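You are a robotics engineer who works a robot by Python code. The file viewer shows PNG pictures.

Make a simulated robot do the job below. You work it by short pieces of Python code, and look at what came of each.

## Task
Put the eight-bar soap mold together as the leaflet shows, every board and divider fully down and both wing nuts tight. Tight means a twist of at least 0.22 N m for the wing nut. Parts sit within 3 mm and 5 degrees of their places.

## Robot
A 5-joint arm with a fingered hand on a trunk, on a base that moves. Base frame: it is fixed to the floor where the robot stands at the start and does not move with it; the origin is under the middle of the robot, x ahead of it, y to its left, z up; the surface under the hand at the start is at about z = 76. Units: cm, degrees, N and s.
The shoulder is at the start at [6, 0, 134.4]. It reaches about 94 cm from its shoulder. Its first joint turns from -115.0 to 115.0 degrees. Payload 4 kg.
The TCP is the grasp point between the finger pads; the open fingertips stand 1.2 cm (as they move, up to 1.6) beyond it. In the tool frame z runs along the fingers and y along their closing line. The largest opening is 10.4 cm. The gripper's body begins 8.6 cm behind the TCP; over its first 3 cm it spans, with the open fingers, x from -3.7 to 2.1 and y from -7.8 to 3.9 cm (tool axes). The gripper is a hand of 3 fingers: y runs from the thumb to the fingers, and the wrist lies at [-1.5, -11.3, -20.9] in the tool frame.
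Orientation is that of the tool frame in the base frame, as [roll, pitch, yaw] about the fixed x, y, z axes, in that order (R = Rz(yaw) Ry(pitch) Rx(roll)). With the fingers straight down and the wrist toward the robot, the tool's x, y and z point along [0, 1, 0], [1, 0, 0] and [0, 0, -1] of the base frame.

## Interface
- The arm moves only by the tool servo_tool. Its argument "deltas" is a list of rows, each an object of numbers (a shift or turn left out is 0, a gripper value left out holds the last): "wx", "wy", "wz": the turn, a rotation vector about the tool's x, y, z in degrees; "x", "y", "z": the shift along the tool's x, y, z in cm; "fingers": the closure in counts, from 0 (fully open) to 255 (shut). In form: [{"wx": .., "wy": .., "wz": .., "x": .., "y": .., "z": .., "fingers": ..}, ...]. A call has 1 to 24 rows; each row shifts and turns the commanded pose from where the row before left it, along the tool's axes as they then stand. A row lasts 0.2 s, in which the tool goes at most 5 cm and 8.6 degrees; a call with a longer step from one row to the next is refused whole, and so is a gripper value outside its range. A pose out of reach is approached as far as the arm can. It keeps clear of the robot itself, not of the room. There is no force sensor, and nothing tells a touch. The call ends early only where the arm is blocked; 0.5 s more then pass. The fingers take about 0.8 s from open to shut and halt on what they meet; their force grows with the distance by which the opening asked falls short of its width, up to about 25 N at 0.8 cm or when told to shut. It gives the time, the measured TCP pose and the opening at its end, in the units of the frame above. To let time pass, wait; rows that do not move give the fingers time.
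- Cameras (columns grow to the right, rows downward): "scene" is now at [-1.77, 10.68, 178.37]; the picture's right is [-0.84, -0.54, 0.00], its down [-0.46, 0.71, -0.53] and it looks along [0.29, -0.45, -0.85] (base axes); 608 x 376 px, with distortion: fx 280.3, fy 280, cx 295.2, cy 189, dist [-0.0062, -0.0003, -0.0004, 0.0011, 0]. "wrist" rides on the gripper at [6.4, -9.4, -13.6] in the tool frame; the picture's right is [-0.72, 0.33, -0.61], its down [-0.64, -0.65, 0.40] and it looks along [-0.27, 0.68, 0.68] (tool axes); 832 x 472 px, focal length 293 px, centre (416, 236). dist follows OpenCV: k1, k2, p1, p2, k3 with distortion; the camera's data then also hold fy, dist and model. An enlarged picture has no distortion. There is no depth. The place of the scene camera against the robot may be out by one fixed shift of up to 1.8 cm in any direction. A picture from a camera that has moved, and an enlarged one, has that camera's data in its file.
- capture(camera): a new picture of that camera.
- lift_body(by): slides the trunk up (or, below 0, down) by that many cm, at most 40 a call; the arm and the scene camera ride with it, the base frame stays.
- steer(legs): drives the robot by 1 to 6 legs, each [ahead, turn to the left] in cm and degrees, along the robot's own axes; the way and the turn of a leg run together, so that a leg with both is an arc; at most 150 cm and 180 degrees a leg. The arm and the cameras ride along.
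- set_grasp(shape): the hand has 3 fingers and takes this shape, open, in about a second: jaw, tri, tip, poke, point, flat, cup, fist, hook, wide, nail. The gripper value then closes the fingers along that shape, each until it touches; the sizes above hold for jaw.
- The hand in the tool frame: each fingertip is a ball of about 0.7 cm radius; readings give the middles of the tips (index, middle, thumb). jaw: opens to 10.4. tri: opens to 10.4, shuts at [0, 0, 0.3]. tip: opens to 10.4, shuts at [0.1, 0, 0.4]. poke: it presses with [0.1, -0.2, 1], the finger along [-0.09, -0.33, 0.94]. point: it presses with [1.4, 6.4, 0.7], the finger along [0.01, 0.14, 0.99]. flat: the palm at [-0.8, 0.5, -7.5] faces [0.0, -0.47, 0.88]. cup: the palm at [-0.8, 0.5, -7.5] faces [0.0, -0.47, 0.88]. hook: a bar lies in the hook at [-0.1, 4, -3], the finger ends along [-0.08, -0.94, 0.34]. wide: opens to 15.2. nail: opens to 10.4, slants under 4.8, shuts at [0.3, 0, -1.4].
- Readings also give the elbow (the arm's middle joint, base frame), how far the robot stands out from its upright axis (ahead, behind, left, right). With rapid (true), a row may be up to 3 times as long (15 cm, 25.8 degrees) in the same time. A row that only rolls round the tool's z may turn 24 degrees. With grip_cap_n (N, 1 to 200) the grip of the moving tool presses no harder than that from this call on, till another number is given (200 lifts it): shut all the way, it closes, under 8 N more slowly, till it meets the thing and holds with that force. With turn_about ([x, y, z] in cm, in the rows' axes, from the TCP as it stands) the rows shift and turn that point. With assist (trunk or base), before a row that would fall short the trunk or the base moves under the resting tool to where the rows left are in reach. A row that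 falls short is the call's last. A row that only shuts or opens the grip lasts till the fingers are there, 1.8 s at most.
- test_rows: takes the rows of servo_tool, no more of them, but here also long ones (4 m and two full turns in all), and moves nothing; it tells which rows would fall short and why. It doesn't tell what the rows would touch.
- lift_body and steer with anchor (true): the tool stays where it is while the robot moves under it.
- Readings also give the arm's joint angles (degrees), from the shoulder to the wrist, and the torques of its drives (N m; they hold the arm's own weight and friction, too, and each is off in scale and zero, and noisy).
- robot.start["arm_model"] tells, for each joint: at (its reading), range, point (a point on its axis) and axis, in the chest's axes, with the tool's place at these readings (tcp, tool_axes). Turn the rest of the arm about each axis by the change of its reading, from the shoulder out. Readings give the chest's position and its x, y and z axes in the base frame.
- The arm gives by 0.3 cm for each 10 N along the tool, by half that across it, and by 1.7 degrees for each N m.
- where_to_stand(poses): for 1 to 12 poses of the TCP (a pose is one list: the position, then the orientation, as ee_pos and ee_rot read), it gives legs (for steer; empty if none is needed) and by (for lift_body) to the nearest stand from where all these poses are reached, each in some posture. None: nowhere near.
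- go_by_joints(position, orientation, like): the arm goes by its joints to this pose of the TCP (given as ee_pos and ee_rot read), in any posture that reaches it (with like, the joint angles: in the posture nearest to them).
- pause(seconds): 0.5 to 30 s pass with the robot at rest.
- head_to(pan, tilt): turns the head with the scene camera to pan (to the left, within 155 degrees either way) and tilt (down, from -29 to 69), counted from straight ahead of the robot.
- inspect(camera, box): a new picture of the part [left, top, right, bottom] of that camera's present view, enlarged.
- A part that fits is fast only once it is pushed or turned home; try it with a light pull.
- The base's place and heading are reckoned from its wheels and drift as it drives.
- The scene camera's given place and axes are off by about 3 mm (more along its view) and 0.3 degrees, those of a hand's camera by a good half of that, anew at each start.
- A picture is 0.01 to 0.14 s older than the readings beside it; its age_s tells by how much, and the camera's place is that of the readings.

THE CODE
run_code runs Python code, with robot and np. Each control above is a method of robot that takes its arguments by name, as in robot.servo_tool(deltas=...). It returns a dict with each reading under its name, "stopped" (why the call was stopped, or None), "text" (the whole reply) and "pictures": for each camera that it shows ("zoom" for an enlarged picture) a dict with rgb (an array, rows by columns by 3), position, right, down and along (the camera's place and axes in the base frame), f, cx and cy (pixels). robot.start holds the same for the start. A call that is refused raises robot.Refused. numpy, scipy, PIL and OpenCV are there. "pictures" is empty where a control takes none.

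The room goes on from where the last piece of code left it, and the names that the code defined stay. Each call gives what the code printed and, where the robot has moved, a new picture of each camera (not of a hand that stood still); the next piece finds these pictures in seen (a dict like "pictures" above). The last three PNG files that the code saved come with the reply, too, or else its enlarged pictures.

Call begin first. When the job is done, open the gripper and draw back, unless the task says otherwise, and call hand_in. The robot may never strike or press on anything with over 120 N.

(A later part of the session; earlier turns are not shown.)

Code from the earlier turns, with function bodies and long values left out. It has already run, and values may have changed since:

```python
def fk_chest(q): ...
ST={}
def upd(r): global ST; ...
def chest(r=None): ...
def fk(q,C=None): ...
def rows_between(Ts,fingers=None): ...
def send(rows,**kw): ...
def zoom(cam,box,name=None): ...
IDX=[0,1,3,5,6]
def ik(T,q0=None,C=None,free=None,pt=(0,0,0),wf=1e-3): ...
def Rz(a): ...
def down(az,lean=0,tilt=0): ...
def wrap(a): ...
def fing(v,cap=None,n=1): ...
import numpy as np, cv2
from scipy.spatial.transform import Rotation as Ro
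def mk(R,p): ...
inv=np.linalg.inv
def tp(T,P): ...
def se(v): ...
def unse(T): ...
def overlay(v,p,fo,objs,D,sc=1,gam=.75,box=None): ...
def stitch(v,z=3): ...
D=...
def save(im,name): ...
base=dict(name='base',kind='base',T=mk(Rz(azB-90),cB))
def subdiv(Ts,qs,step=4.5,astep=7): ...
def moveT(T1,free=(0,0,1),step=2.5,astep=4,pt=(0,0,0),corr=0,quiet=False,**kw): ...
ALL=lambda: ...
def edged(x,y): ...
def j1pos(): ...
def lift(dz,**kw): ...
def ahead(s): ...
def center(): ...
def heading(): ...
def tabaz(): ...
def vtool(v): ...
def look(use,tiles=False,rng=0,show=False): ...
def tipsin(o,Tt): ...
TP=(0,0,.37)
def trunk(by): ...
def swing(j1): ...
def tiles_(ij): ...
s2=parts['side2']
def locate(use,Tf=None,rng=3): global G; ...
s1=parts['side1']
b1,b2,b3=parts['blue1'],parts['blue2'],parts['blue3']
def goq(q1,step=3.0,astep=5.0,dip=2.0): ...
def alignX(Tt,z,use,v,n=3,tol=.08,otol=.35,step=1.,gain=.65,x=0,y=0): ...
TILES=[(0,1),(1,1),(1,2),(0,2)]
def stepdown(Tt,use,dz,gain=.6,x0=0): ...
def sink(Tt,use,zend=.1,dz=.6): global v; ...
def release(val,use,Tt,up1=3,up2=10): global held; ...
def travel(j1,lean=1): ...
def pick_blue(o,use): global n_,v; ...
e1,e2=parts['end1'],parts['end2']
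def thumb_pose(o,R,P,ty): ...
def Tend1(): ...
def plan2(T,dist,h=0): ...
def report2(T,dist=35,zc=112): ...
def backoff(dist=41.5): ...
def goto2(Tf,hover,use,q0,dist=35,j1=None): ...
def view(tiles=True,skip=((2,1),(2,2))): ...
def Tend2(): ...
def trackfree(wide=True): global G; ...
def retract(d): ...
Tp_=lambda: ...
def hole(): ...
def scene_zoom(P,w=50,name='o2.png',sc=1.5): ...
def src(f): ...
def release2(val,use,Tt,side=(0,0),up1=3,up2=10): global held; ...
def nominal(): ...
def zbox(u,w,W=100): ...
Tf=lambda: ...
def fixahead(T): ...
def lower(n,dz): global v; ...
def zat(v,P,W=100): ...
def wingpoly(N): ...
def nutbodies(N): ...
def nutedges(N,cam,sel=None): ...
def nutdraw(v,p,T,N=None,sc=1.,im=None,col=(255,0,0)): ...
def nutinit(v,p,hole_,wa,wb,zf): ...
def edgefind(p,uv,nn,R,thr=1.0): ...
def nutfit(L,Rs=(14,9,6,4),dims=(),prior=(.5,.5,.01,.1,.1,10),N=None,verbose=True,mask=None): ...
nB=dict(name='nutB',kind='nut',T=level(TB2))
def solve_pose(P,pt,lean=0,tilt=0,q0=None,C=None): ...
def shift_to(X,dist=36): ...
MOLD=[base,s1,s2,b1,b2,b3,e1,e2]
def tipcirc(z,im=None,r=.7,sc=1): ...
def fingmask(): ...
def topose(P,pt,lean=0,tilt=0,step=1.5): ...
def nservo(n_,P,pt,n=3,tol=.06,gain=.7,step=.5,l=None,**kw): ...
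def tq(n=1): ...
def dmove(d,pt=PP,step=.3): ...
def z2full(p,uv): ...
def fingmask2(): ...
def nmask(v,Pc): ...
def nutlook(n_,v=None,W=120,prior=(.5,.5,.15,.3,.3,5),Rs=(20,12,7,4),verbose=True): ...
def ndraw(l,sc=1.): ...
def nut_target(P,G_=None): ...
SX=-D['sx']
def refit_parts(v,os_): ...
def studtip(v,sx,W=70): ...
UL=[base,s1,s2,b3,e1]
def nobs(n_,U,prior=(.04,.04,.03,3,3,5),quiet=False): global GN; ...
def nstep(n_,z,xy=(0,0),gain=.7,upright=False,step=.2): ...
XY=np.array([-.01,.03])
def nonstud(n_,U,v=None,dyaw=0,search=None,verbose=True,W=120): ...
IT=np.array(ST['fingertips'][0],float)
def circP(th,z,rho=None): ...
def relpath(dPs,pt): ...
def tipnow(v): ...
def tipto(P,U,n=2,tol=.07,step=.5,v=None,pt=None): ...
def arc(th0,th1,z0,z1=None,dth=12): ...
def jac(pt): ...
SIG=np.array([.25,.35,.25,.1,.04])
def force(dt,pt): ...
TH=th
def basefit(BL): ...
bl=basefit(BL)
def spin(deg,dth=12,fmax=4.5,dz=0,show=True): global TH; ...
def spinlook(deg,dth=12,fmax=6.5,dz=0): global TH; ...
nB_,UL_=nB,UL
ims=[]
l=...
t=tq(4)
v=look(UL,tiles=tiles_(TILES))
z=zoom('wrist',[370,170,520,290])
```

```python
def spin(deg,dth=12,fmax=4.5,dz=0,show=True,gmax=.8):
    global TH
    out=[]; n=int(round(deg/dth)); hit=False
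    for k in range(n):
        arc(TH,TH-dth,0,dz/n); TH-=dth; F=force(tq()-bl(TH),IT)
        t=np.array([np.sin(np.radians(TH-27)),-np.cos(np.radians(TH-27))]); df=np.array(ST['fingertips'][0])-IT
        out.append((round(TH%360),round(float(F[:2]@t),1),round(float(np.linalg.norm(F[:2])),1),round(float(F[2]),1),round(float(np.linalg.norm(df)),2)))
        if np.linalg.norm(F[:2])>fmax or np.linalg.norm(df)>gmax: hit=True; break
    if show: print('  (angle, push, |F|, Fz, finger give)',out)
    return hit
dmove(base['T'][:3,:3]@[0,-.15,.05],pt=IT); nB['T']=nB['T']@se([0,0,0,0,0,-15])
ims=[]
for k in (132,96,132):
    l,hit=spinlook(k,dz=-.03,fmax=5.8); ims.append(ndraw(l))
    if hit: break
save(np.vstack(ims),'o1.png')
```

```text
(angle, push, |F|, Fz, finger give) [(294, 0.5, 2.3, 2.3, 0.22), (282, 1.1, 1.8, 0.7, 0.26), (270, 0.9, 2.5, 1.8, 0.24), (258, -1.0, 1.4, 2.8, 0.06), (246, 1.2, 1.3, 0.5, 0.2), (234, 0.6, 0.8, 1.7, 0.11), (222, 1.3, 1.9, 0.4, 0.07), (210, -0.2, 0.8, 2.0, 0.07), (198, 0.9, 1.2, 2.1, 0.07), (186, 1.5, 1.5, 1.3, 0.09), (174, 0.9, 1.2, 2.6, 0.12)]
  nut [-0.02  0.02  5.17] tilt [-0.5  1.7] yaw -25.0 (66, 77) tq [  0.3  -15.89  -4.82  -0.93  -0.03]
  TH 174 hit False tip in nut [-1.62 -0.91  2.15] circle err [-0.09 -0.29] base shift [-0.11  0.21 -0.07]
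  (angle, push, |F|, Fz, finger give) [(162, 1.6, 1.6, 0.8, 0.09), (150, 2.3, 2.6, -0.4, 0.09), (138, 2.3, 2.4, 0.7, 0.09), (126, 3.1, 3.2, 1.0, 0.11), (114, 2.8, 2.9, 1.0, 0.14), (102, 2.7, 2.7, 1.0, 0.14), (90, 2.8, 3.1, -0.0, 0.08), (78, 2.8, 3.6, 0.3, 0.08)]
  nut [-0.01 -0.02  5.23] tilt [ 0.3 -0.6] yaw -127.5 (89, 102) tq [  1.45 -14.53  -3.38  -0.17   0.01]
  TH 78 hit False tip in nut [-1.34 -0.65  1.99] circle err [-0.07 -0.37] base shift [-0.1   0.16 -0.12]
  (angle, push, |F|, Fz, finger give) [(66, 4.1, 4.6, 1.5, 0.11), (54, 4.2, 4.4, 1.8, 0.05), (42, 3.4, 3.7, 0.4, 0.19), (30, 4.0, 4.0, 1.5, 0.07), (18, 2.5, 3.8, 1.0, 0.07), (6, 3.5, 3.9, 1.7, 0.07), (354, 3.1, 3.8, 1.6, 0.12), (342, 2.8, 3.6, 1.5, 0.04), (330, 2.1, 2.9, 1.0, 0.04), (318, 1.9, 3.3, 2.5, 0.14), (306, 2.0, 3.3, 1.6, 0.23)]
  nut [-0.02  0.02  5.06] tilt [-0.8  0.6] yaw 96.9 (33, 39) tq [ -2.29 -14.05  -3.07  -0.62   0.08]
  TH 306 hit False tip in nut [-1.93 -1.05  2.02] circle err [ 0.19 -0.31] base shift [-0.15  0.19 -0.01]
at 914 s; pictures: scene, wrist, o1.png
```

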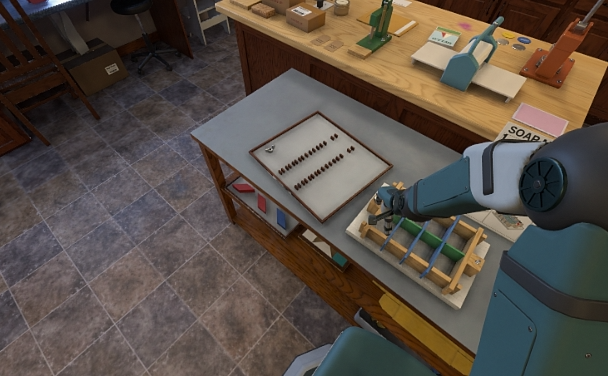

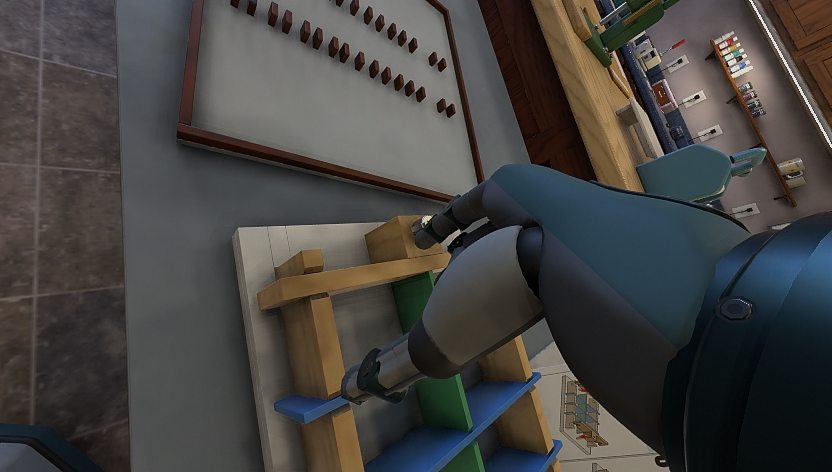

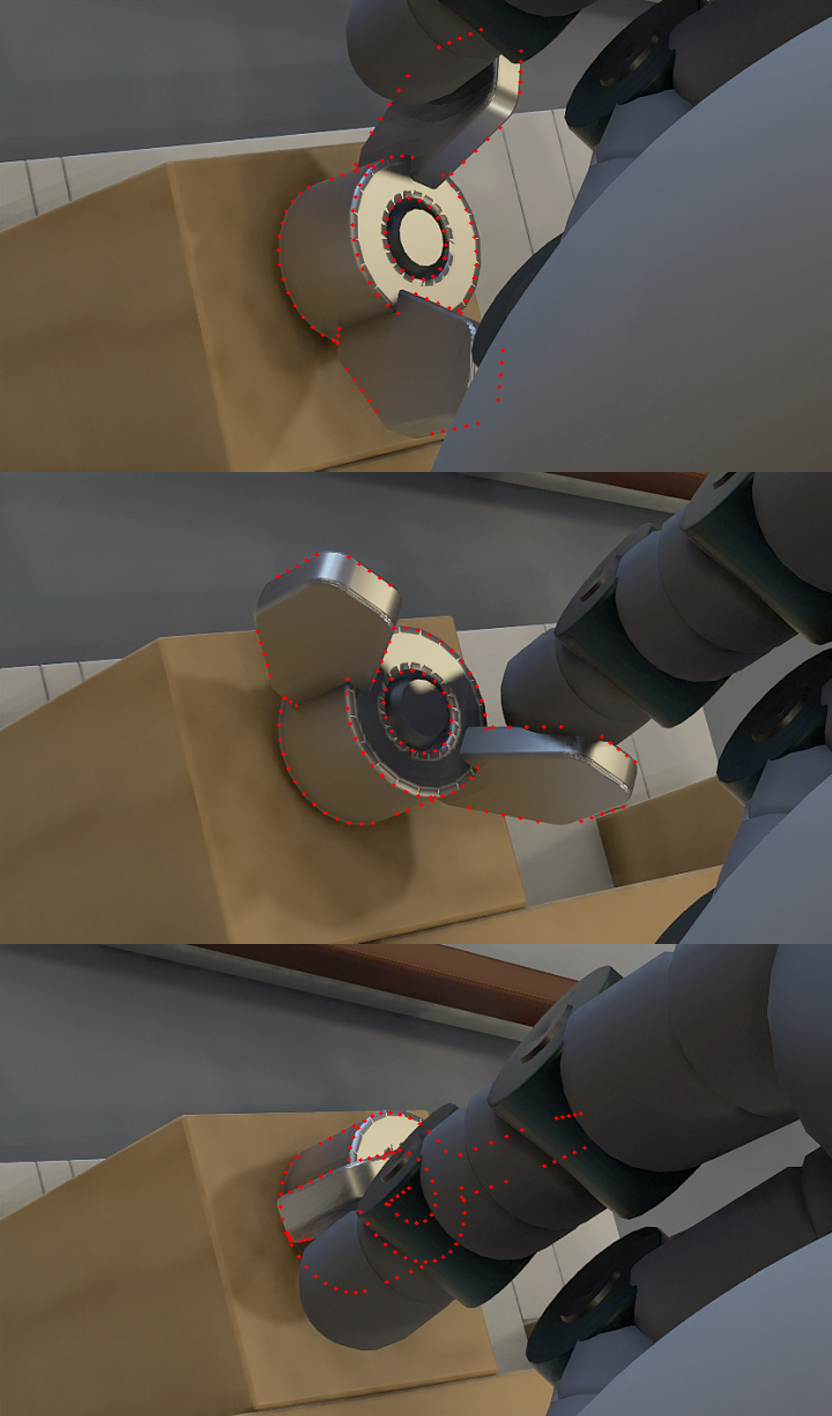

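```python
dmove(base['T'][:3,:3]@[0,.2,-.05],pt=IT)
ims=[]
for k in (130,100,130):
    l,hit=spinlook(k,dth=10,dz=-.02,fmax=5.8); ims.append(ndraw(l))
    if hit: break
save(np.vstack(ims),'o1.png')
```

```text
(angle, push, |F|, Fz, finger give) [(296, 2.4, 2.4, -0.1, 0.17), (286, 2.2, 2.5, 1.0, 0.08), (276, 0.8, 2.8, 3.0, 0.08), (266, 0.8, 1.4, 1.7, 0.08), (256, 0.9, 1.5, 1.3, 0.14), (246, 0.3, 1.0, 1.8, 0.11), (236, 1.6, 1.9, 0.6, 0.27), (226, 0.5, 1.1, 1.9, 0.13), (216, 0.6, 0.9, 1.0, 0.13), (206, 1.6, 1.7, 0.5, 0.05), (196, 1.2, 1.4, 0.3, 0.08), (186, 1.0, 1.2, 1.7, 0.13), (176, 1.3, 1.3, 0.7, 0.12)]
  nut [-0.02  0.02  5.04] tilt [-0.2  0.6] yaw -26.0 (55, 75) tq [  0.35 -15.1   -4.49  -0.94   0.06]
  TH 176 hit False tip in nut [-1.64 -0.86  2.05] circle err [-0.07 -0.18] base shift [-0.08  0.02 -0.09]
  (angle, push, |F|, Fz, finger give) [(166, 1.6, 1.9, 2.3, 0.07), (156, 1.8, 2.6, 3.5, 0.1), (146, 2.8, 3.0, 0.6, 0.1), (136, 2.0, 2.0, 1.6, 0.1), (126, 2.4, 2.4, 1.1, 0.1), (116, 2.9, 2.9, 1.3, 0.1), (106, 2.5, 2.9, 0.1, 0.14), (96, 1.6, 2.1, -0.6, 0.14), (86, 4.5, 4.7, 2.3, 0.14), (76, 5.1, 5.5, 2.2, 0.14)]
  nut [0.01 0.01 5.1 ] tilt [-0.2 -0.6] yaw -118.4 (79, 99) tq [  1.69 -14.97  -2.44  -0.06  -0.03]
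  TH 76 hit False tip in nut [-1.62 -0.72  1.87] circle err [-0.3  -0.02] base shift [-0.16  0.26 -0.12]
  (angle, push, |F|, Fz, finger give) [(66, 4.7, 5.1, 1.9, 0.1), (56, 6.4, 8.1, 2.4, 0.19)]
  nut [0.01 0.03 5.02] tilt [-0.4  0.4] yaw -133.6 (86, 103) tq [  2.13 -14.27  -1.     0.43  -0.03]
  TH 56 hit True tip in nut [-1.61 -0.62  1.97] circle err [-0.36  0.12] base shift [0.01 0.17 0.  ]
at 931 s; pictures: scene, wrist, o1.png
```

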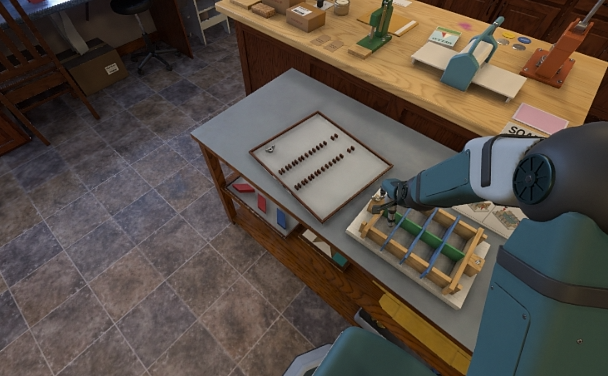

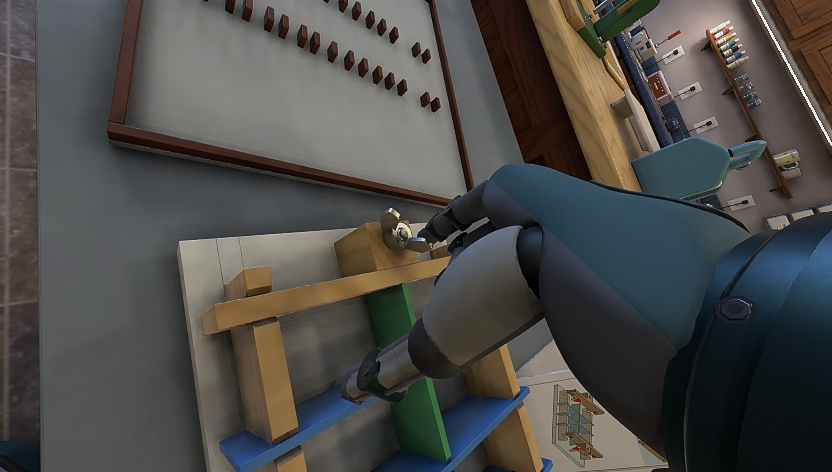

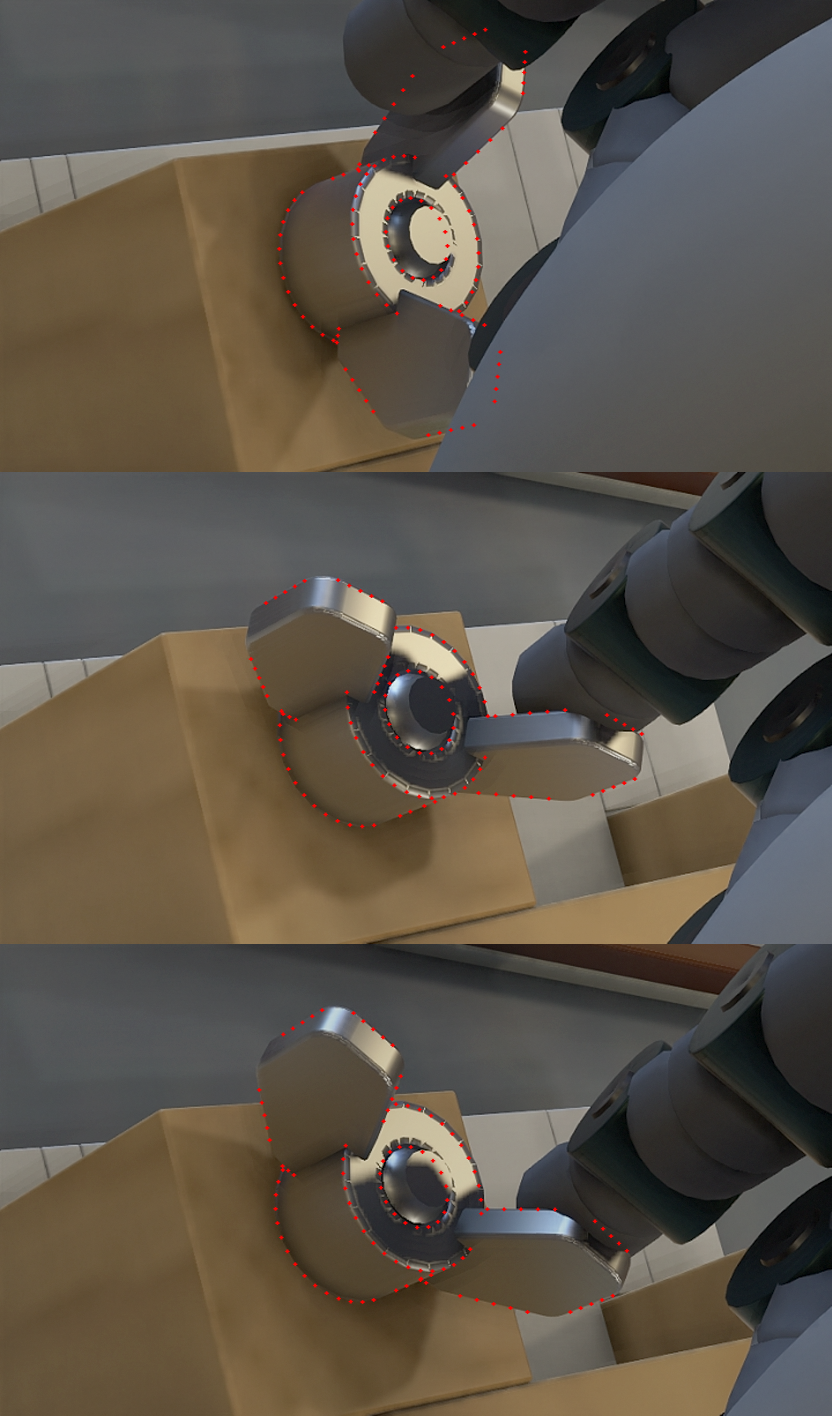

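```python
CURVE=[]
def rec():
    t=tq(5); F=force(t-bl(TH),IT); l=nonstud(nB_,UL_,verbose=False,search=np.arange(-8,5,4)); v=l['v']; P=tipnow(v); Pn=tp(inv(nB_['T'])@base['T'],P)[0]
    w=np.radians(l['yaw']+(180 if Pn[0]<0 else 0)); n=np.array([np.sin(w),-np.cos(w)]); u=np.array([np.cos(w),np.sin(w)]); c=u*abs(Pn[0])-n*.18; tau=-(c[0]*F[1]-c[1]*F[0])/100
    sh_=inv(base['T'])@v['Tn']@inv(v['Tc'])@base['T']
    print('  yaw %.1f'%l['yaw'],'F',F.round(1),'normal %.1f'%(F[:2]@n),'torque %.3f'%tau,'tip',Pn.round(2),'mold',(tp(sh_,[SX,0,5])[0]-[SX,0,5]).round(2),round(unse(sh_)[5],2),ST['fingertips'][0]); CURVE.append((l['yaw'],tau)); return l,F
l,F=rec()
for k in range(3):
    arc(TH,TH-7,0); TH-=7; l,F=rec()
    if np.linalg.norm(F[:2])>10.5: break
save(ndraw(l,1.5),'o1.png')
```

```text
yaw -139.2 F [ 6.6 -3.2  1.5] normal 6.7 torque 0.110 tip [-1.55 -0.65  1.98] mold [-0.19  0.04  0.1 ] 0.01 [0.09, 5.12, 0.37]
  yaw -145.4 F [ 7.2 -4.8  2.8] normal 8.0 torque 0.138 tip [-1.65 -0.52  2.12] mold [-0.15 -0.03  0.02] -0.04 [-0.01, 5.07, 0.36]
  yaw -149.7 F [ 8.  -6.   2.7] normal 9.2 torque 0.161 tip [-1.67 -0.62  1.98] mold [-0.17  0.07  0.06] -0.02 [-0.02, 5.14, 0.47]
  yaw -156.0 F [ 9.  -7.4  2.9] normal 10.4 torque 0.182 tip [-1.66 -0.69  1.93] mold [-0.24  0.05  0.11] -0.03 [0.02, 5.11, 0.41]
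at 938 s; pictures: scene, wrist, o1.png
```

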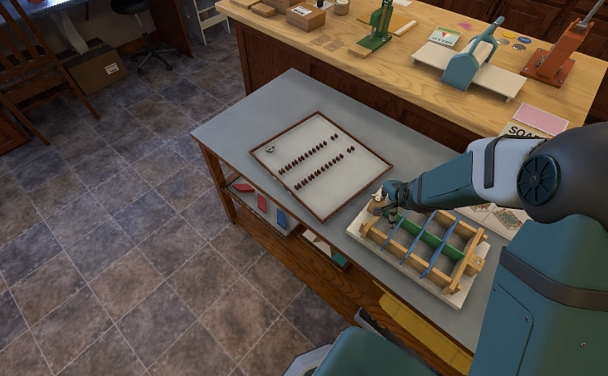

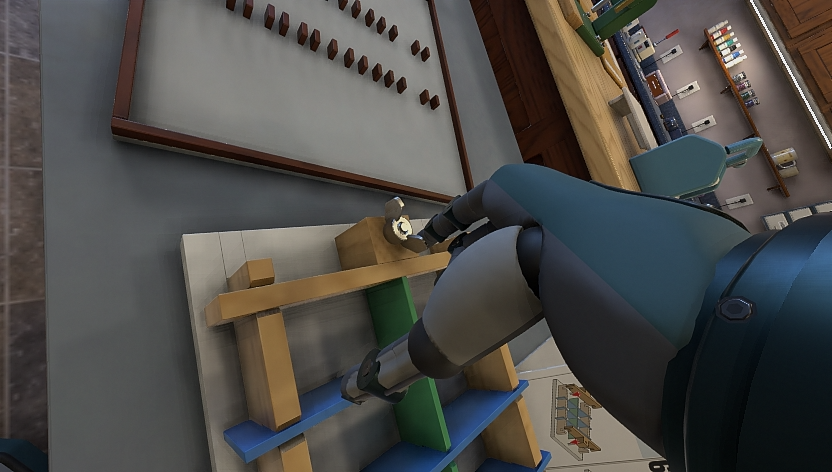

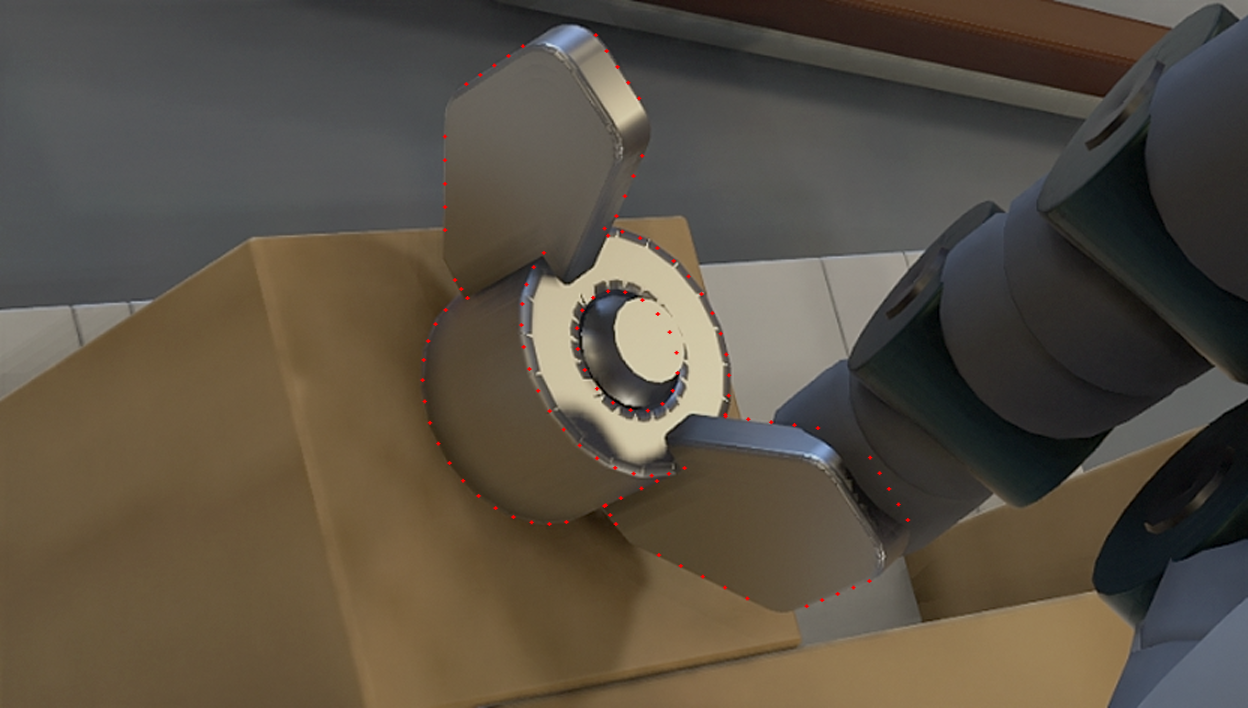

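```python
def moldshift(v): sh_=inv(base['T'])@v['Tn']@inv(v['Tc'])@base['T']; return (tp(sh_,[SX,0,5])[0]-[SX,0,5]),unse(sh_)[5]
for k in range(4):
    arc(TH,TH-6,0); TH-=6; l,F=rec(); ms,my=moldshift(l['v'])
    if np.linalg.norm(F[:2])>17 or abs(my)>.25 or np.linalg.norm(ms[:2]-[-.19,.04])>.2: break
save(ndraw(l,1.5),'o1.png')
```

```text
yaw -160.3 F [ 9.3 -8.2  2.9] normal 10.9 torque 0.204 tip [-1.78 -0.68  2.07] mold [-0.2  -0.02  0.09] 0.05 [-0.02, 5.1, 0.41]
  yaw -161.1 F [ 7.5 -7.8  2.5] normal 9.8 torque 0.181 tip [-1.76 -0.6   2.15] mold [-0.24 -0.14  0.05] 0.36 [0.01, 5.04, 0.37]
at 942 s; pictures: scene, wrist, o1.png
```

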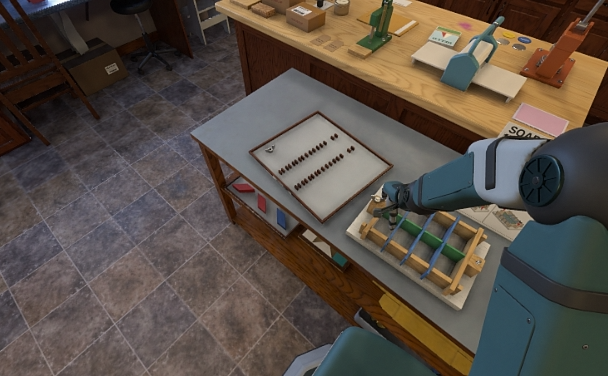

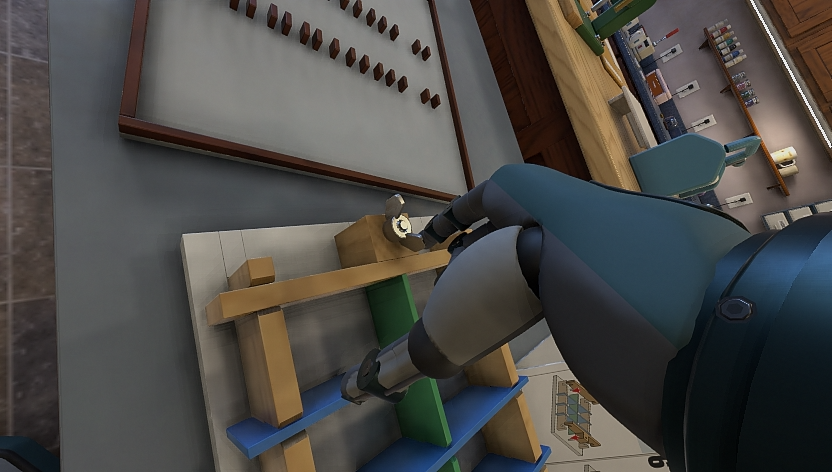

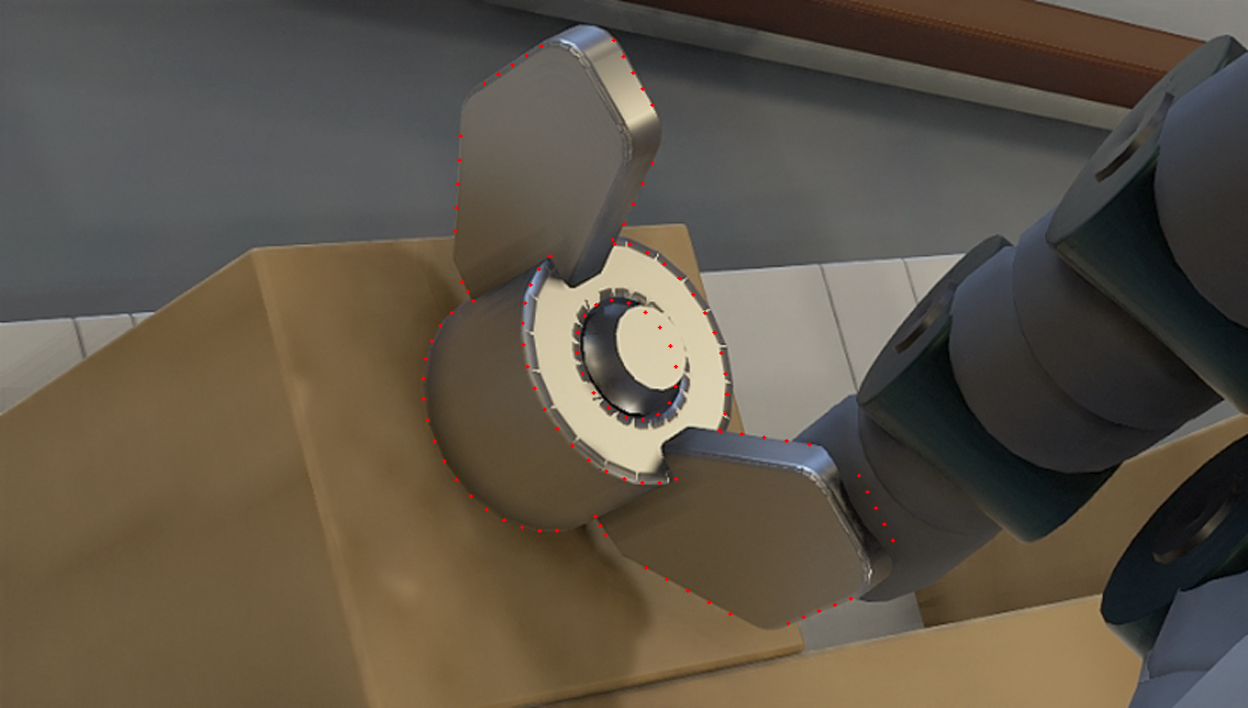

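```python
arc(TH,TH+40,0); TH+=40; lift(6,step=.8,pt=IT)
v=locate(MOLD,rng=.5); l=nonstud(nB,UL); YB0=l['yaw']
trunk(14); goq([0,40,0,110,0,0,0],step=2,dip=6); print(ST['ee_pos'])
shift_to(-73,dist=35)
T,q,e=solve_pose(tp(base['T'],[SX-4,-3,26])[0],TP); print(q[IDX].round(1),e); swing(q[0]); goq(q,step=2,dip=3)
v=locate(MOLD,rng=3.5)
im=overlay(v,stitch(v),MOLD,ALL(),D,sc=1); nutdraw(v,stitch(v),nB['T'],im=im,col=(0,255,0)); save(im[300:,200:1700],'o1.png')
print('j1',tp(inv(base['T']),j1pos()).round(1),wrap(heading()-tabaz()),edged(*center()[:2]))
```

```text
move err [-0.06  0.07 -0.23] ori [-0.04  0.09 -0.01] q [-32.7  26.6 118.2   2.8  -9.2]
  coarse [0. 0. 0. 0. 0. 0.] score 2.85
  coarse [-0.1  0.   0.1  0.   0.   0.4] score 3.39
  fit base inl 109/118 med 0.42
  fit side1 inl 116/135 med 0.56
  fit side2 inl 59/81 med 0.36
  fit blue1 inl 34/35 med 0.32
  fit blue2 inl 53/57 med 0.27
  fit blue3 inl 43/89 med 1.20
  fit end1 inl 115/154 med 0.74
  d base [ 0.038  0.006 -0.047 -0.035  0.008 -0.001] sd [0.005 0.006 0.011 0.052 0.061 0.023]
  reloc shift [-0.06  0.01  0.05 -0.    0.    0.4 ]
  nut [-0.01  0.04  4.94] tilt [0.2 0.6] yaw -160.0 (100, 114) tq [ -0.28 -13.33  -4.48  -0.61   0.05]
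[28.03, -94.06, 98.77]
  drove -4.84 [-34.94, -77.08, -16.4] None
  turned -90.61 [-34.98, -77.04, -108.3] None
  drove -89.77 [-7.62, 5.93, -108.3] None
  turned 91.29 [-7.63, 6.2, -15.9] None
  drove 4.27 [-3.58, 4.75, -15.4] None
[54.6 42.9 92.7  7.4  0. ] 1.3431525531977329e-09
  coarse [0.75 2.75 0.   0.   0.   1.2 ] score 2.67
  coarse [-0.1 -0.1  0.2  0.   0.  -0.4] score 3.12
  fit base inl 119/144 med 0.47
  fit side1 inl 71/75 med 0.24
  fit side2 inl 226/241 med 0.27
  fit blue1 inl 39/40 med 0.23
  fit blue2 inl 54/55 med 0.25
  fit blue3 inl 96/128 med 0.74
  fit end1 inl 186/230 med 0.53
  fit end2 inl 17/18 med 0.44
  d base [ 0.069 -0.027 -0.105  0.114 -0.296 -0.063] sd [0.014 0.011 0.024 0.101 0.072 0.036]
  reloc shift [ 0.72  2.62  0.09  0.   -0.    0.74]
j1 [[-72.2 -43.9  47.6]] 0.8641258200860875 36.692717298797966
at 974 s; pictures: scene, wrist, o1.png
```

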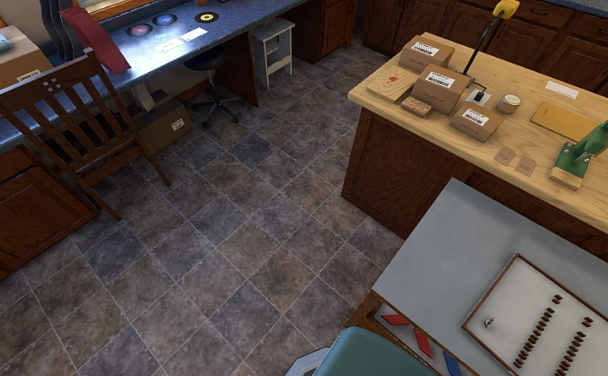

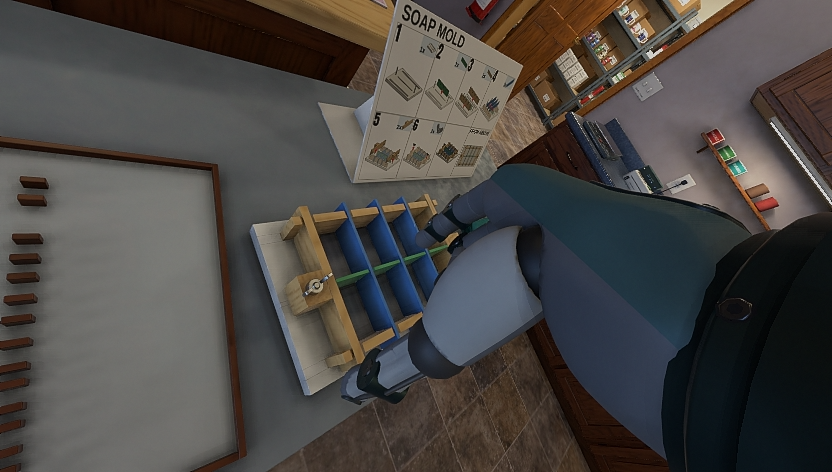

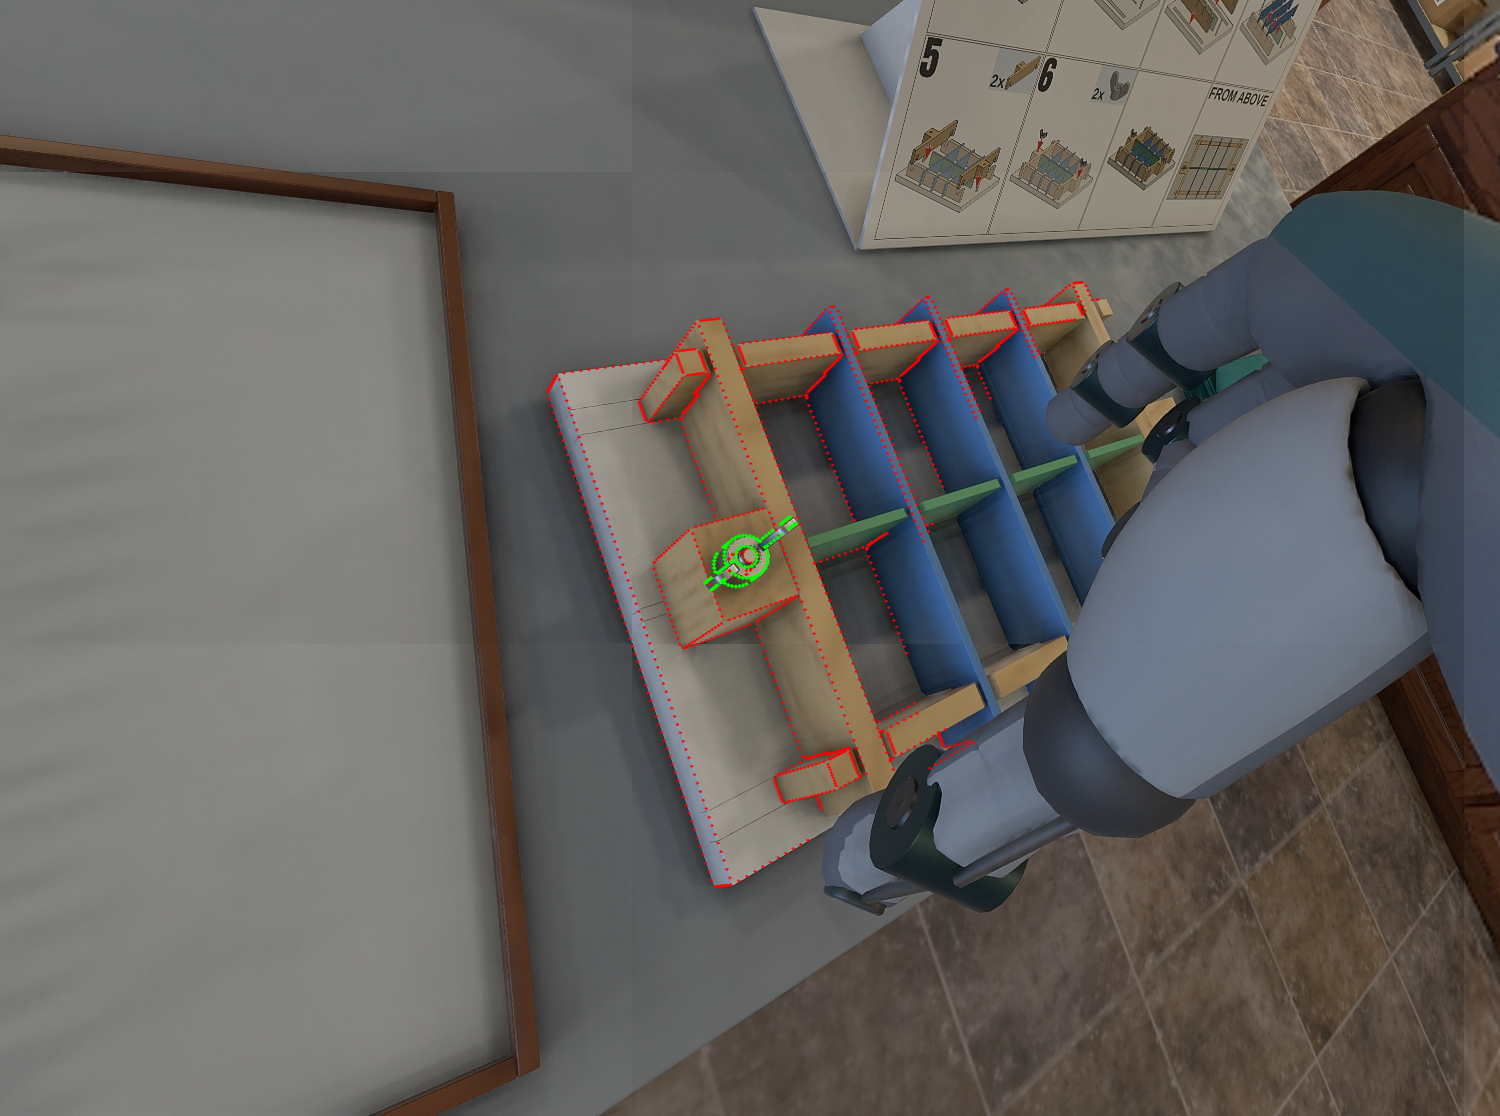

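```python
upd(robot.head_to(pan=-45,tilt=55)); ahead(2.2)
fing(200,cap=25); fing(200); print(ST['fingertips']); FT0=np.array(ST['fingertips'])[[0,2]]; PC=FT0.mean(0)
def baseaz(): return np.degrees(np.arctan2(base['T'][1,0],base['T'][0,0]))
def psi_of(T): y=(inv(base['T'])@T)[:3,1]; return np.degrees(np.arctan2(y[1],y[0])),np.degrees(np.arcsin(-y[2]))
def psi_pose(P,psi,tilt=0,q0=None,C=None):
    R=down(baseaz()+psi,0,tilt); ax=Rz(baseaz()+psi)[:,0]; T=mk(R,tp(base['T'],P)[0]-R@PC); q,e,eo=ik(T,q0=q0,C=C,free=R[:,1],pt=PC); assert e<.02,(e,q); return (chest() if C is None else C)@fk_chest(q),q
def twist(dpsi,d=(0,0,0),dtilt=0):
    q=np.array(ST['joint angles'],float); F0=fk(q); Ts=[F0]; qs=[q]; n=int(max(1,np.ceil(abs(dpsi)/2.5),np.ceil(np.linalg.norm(d)/.4))); P0=tp(F0,PC)[0]
    for k in range(1,n+1):
        y=F0[:3,1]; side=np.cross([0,0,1],y); side/=np.linalg.norm(side)
        R=Rz(dpsi*k/n)@Ro.from_rotvec(side*dtilt*k/n,degrees=True).as_matrix()@F0[:3,:3]; T=mk(R,P0+base['T'][:3,:3]@np.array(d)*k/n-R@PC)
        q,e,eo=ik(T,q0=q,free=R[:,1],pt=PC); assert e<.02; Ts.append(fk(q)); qs.append(q)
    return send(rows_between(subdiv(Ts,qs)))
ZN=5.0; AX=lambda z:np.array([SX+XY[0],XY[1],ZN+z])
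topose(tp(base['T'],AX(21))[0],PC,step=2); trunk(113-ST['chest position'][2])
v=locate(MOLD,rng=1)
for ps in (70,45,25,5): print(ps,psi_pose(AX(1.85),ps)[1][IDX].round(1))
T,q=psi_pose(AX(5.2),70); moveT(T,free=T[:3,1],pt=tuple(PC),step=1.)
UL=[base,s1,s2,b3,b2,e1]
def cerr(v,z): T=vtool(v); return tp(inv(base['T'])@T,PC)[0]-AX(z),psi_of(T)
v=look(UL); e,(ps,tl)=cerr(v,5.2); twist(70-ps,-e,-tl); DR=[]
for k in range(9):
    v=look(UL); e,(ps,tl)=cerr(v,5.2); t=tq(3); DR.append(np.r_[ps,t]); print(round(ps,1),round(tl,1),e.round(2),t.round(2))
    if k<8: twist(-8,-.6*e,-.6*tl)
DR=np.array(DR)
```

```text
drove 2.2 [-1.54, 4.41, -15.3] None
[[-0.01, 1.86, 0.4], [-0.87, -0.39, -4.72], [-0.03, -1.88, 0.31]]
  coarse [-0.25  0.    0.    0.    0.    0.  ] score 2.98
  coarse [ 0.   0.  -0.1  0.   0.   0.2] score 3.58
  fit base inl 81/108 med 0.64
  fit side1 inl 145/150 med 0.22
  fit side2 inl 151/162 med 0.40
  fit blue1 inl 25/28 med 0.52
  fit blue2 inl 44/48 med 0.49
  fit blue3 inl 65/82 med 0.84
  fit end1 inl 182/223 med 0.58
  fit end2 inl 1/1 med 0.25
  d base [ 0.006 -0.061 -0.076 -0.084  0.056 -0.15 ] sd [0.008 0.006 0.014 0.061 0.063 0.028]
  reloc shift [-0.24 -0.06 -0.18 -0.   -0.    0.05]
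70 [ 52.1  55.7  84.1  -5.2 -42.1]
45 [ 53.9  57.5  76.2   8.7 -11.4]
25 [55.1 57.2 77.7  7.5 12.2]
5 [56.1 55.8 85.4 -4.5 37. ]
  move err [ 0.03  0.01 -0.06] ori [0.3  0.43 0.22] q [ 52.   51.9  84.9  -1.8 -42.2]
70.0 -0.1 [ 0.01 -0.04  0.04] [ -0.48 -19.48  -5.19  -0.78   0.1 ]
61.7 0.0 [0.06 0.02 0.04] [ -0.4  -20.18  -5.34  -0.75   0.05]
53.8 -0.2 [ 0.05  0.03 -0.02] [ -0.41 -20.05  -5.61  -0.67   0.09]
45.8 -0.0 [-0.01 -0.05 -0.04] [ -0.57 -20.38  -5.66  -0.69   0.04]
38.0 0.2 [ 0.01 -0.01 -0.03] [ -0.52 -20.28  -5.54  -0.7    0.06]
29.9 -0.3 [-0.06 -0.07  0.03] [ -0.41 -20.22  -5.61  -0.7    0.07]
22.4 0.1 [-0.04 -0.1  -0.02] [ -0.4  -19.9   -5.57  -0.75   0.05]
13.9 0.1 [ 0.05 -0.04 -0.03] [ -0.21 -20.01  -5.47  -0.74   0.08]
6.0 -0.2 [-0.03 -0.01 -0.06] [ -0.42 -19.54  -5.13  -0.79   0.04]
at 1001 s; pictures: scene, wrist, 2501_zoom.png, 2502_zoom.png, 2503_zoom.png
```

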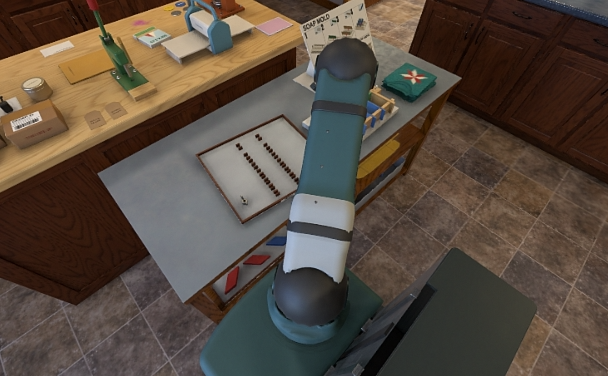

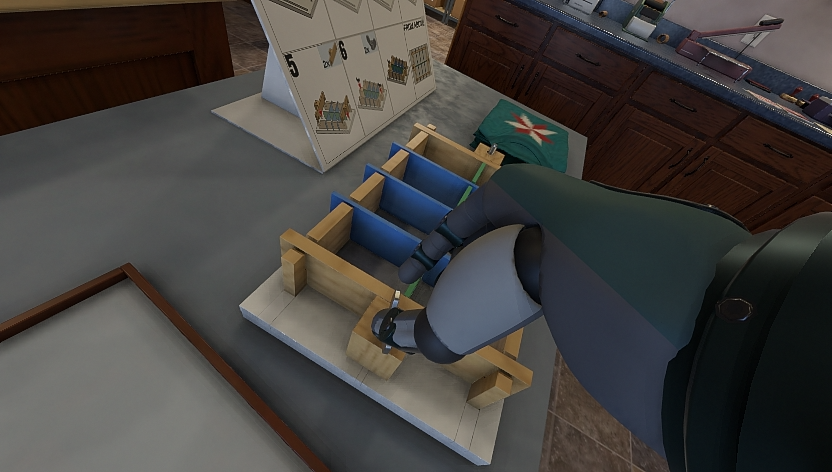

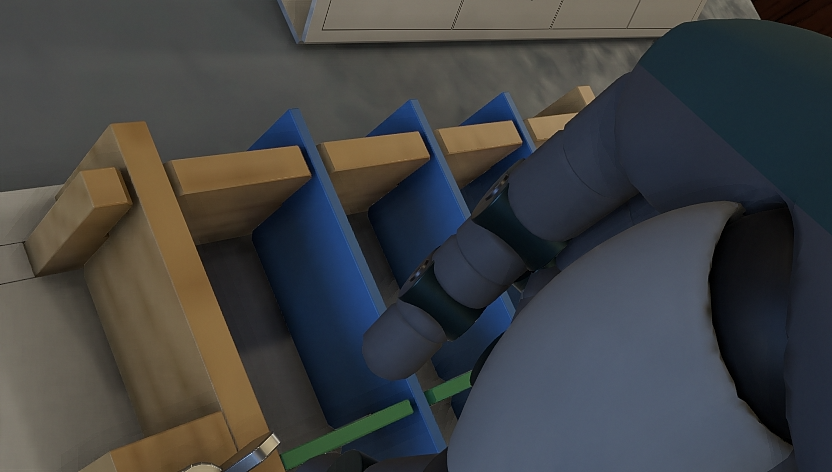

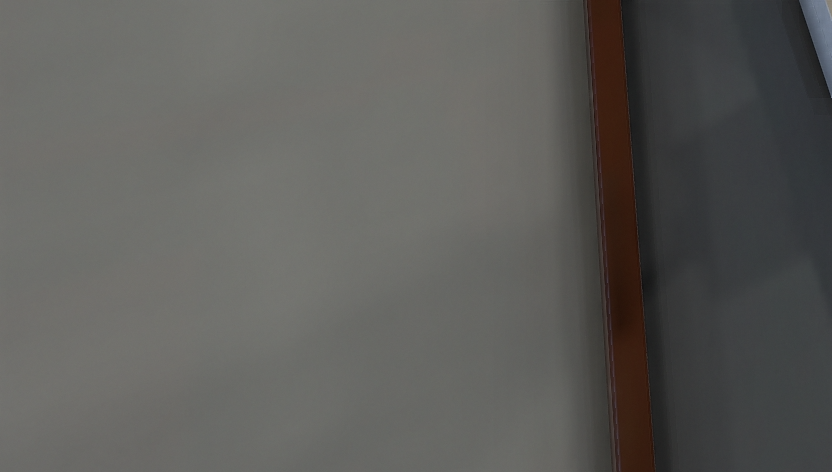

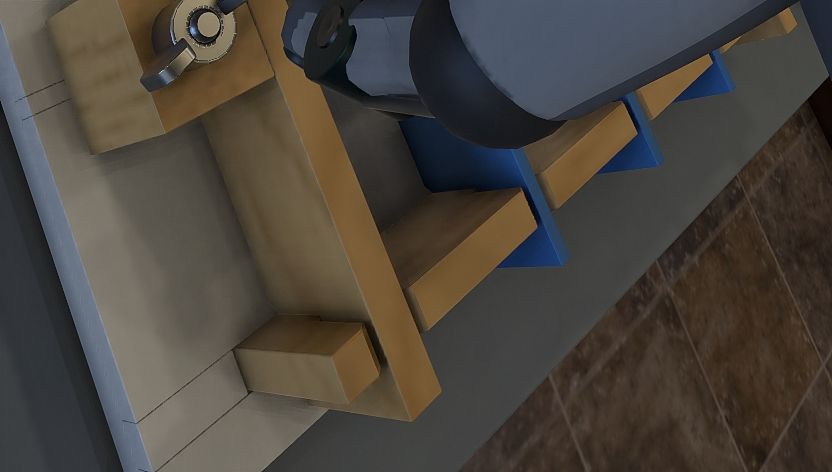

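```python
def drbase(ps): 
    A=lambda p:np.c_[np.ones(len(p)),p/50,(p/50)**2]; return (A(np.array([ps]))@np.linalg.lstsq(A(DR[:,0]),DR[:,1:],rcond=None)[0])[0]
def cobs(z=1.85,search=np.arange(-10,3,3)):
    t=tq(4); v=look(UL_,tiles=tiles_(TILES)); l=nonstud(nB_,UL_,v,verbose=False,search=search); e,(ps,tl)=cerr(v,z); dt=t-drbase(ps); J=jac(PC)[:,[0,1,2,5]]
    W=np.linalg.lstsq(J/SIG[:,None],dt/SIG,rcond=None)[0]; ms,my=moldshift(v)
    print('  psi %.1f tilt %.1f'%(ps,tl),'ctr',e.round(2),'| yaw %.1f'%l['yaw'],l['inl'],'| F',W[:3].round(1),'Mz %.2f'%W[3],'dJ7 %.2f'%dt[4],'| tips',tipsin(nB_,vtool(v))[[0,2]].round(2).tolist(),'give',(np.array(ST['fingertips'])[[0,2]]-FT0).round(2).tolist(),'mold %.2f'%my)
    return l,e,ps,tl,W
nB_,UL_=nB,UL
twist(64); v=look(UL); e,(ps,tl)=cerr(v,3.4); twist(70-ps,-e,-tl)
v=look(UL); e,(ps,tl)=cerr(v,1.85); print(e.round(2),ps,tl); twist(0,-e,-tl)
l,e,ps,tl,W=cobs(search=[0]); ims=[ndraw(l)]
for d in (-12,-8,-6,-6):
    twist(d,-.5*e,-.5*tl); l,e,ps,tl,W=cobs()
    if np.linalg.norm(W[:2])>7: break
ims.append(ndraw(l)); save(np.vstack(ims),'o1.png')
```

```text
[0.08 0.01 1.52] 70.29553808237473 0.0649680025568087
  psi 70.3 tilt 0.2 ctr [ 0.02 -0.07  0.  ] | yaw -160.3 (76, 92) | F [-0.5 -0.2  0.6] Mz -0.03 dJ7 0.02 | tips [[-1.19, -1.4, 1.76], [1.2, 1.48, 1.81]] give [[0.0, 0.0, 0.0], [0.0, 0.0, 0.0]] mold 0.07
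  psi 58.2 tilt -0.1 ctr [ 0.02 -0.04  0.05] | yaw -159.8 (69, 84) | F [-0.2 -0.4  0.4] Mz 0.01 dJ7 -0.02 | tips [[-1.49, -1.14, 1.76], [1.46, 1.15, 1.89]] give [[0.0, 0.0, 0.0], [0.0, 0.0, 0.0]] mold 0.06
  psi 50.4 tilt -0.2 ctr [-0.05 -0.05  0.05] | yaw -160.4 (66, 82) | F [-0.3  0.9  0.2] Mz 0.00 dJ7 0.03 | tips [[-1.52, -0.96, 1.83], [1.76, 1.04, 1.95]] give [[0.0, 0.0, 0.0], [-0.04, -0.1, -0.05]] mold 0.01
  psi 44.2 tilt 0.1 ctr [ 0.03 -0.08 -0.04] | yaw -161.4 (61, 84) | F [-1.5  4.3  0.4] Mz -0.08 dJ7 0.25 | tips [[-1.65, -0.76, 1.74], [1.84, 0.95, 1.78]] give [[0.0, 0.0, 0.0], [-0.03, -0.14, -0.02]] mold 0.12
  psi 38.4 tilt 0.1 ctr [-0.05  0.   -0.03] | yaw -164.5 (66, 89) | F [-1.1  5.5  1.1] Mz -0.13 dJ7 0.33 | tips [[-1.46, -0.78, 1.76], [1.85, 1.01, 1.83]] give [[0.06, -0.15, 0.01], [-0.29, -0.15, -0.05]] mold -0.02
at 1021 s; pictures: scene, wrist, o1.png
```

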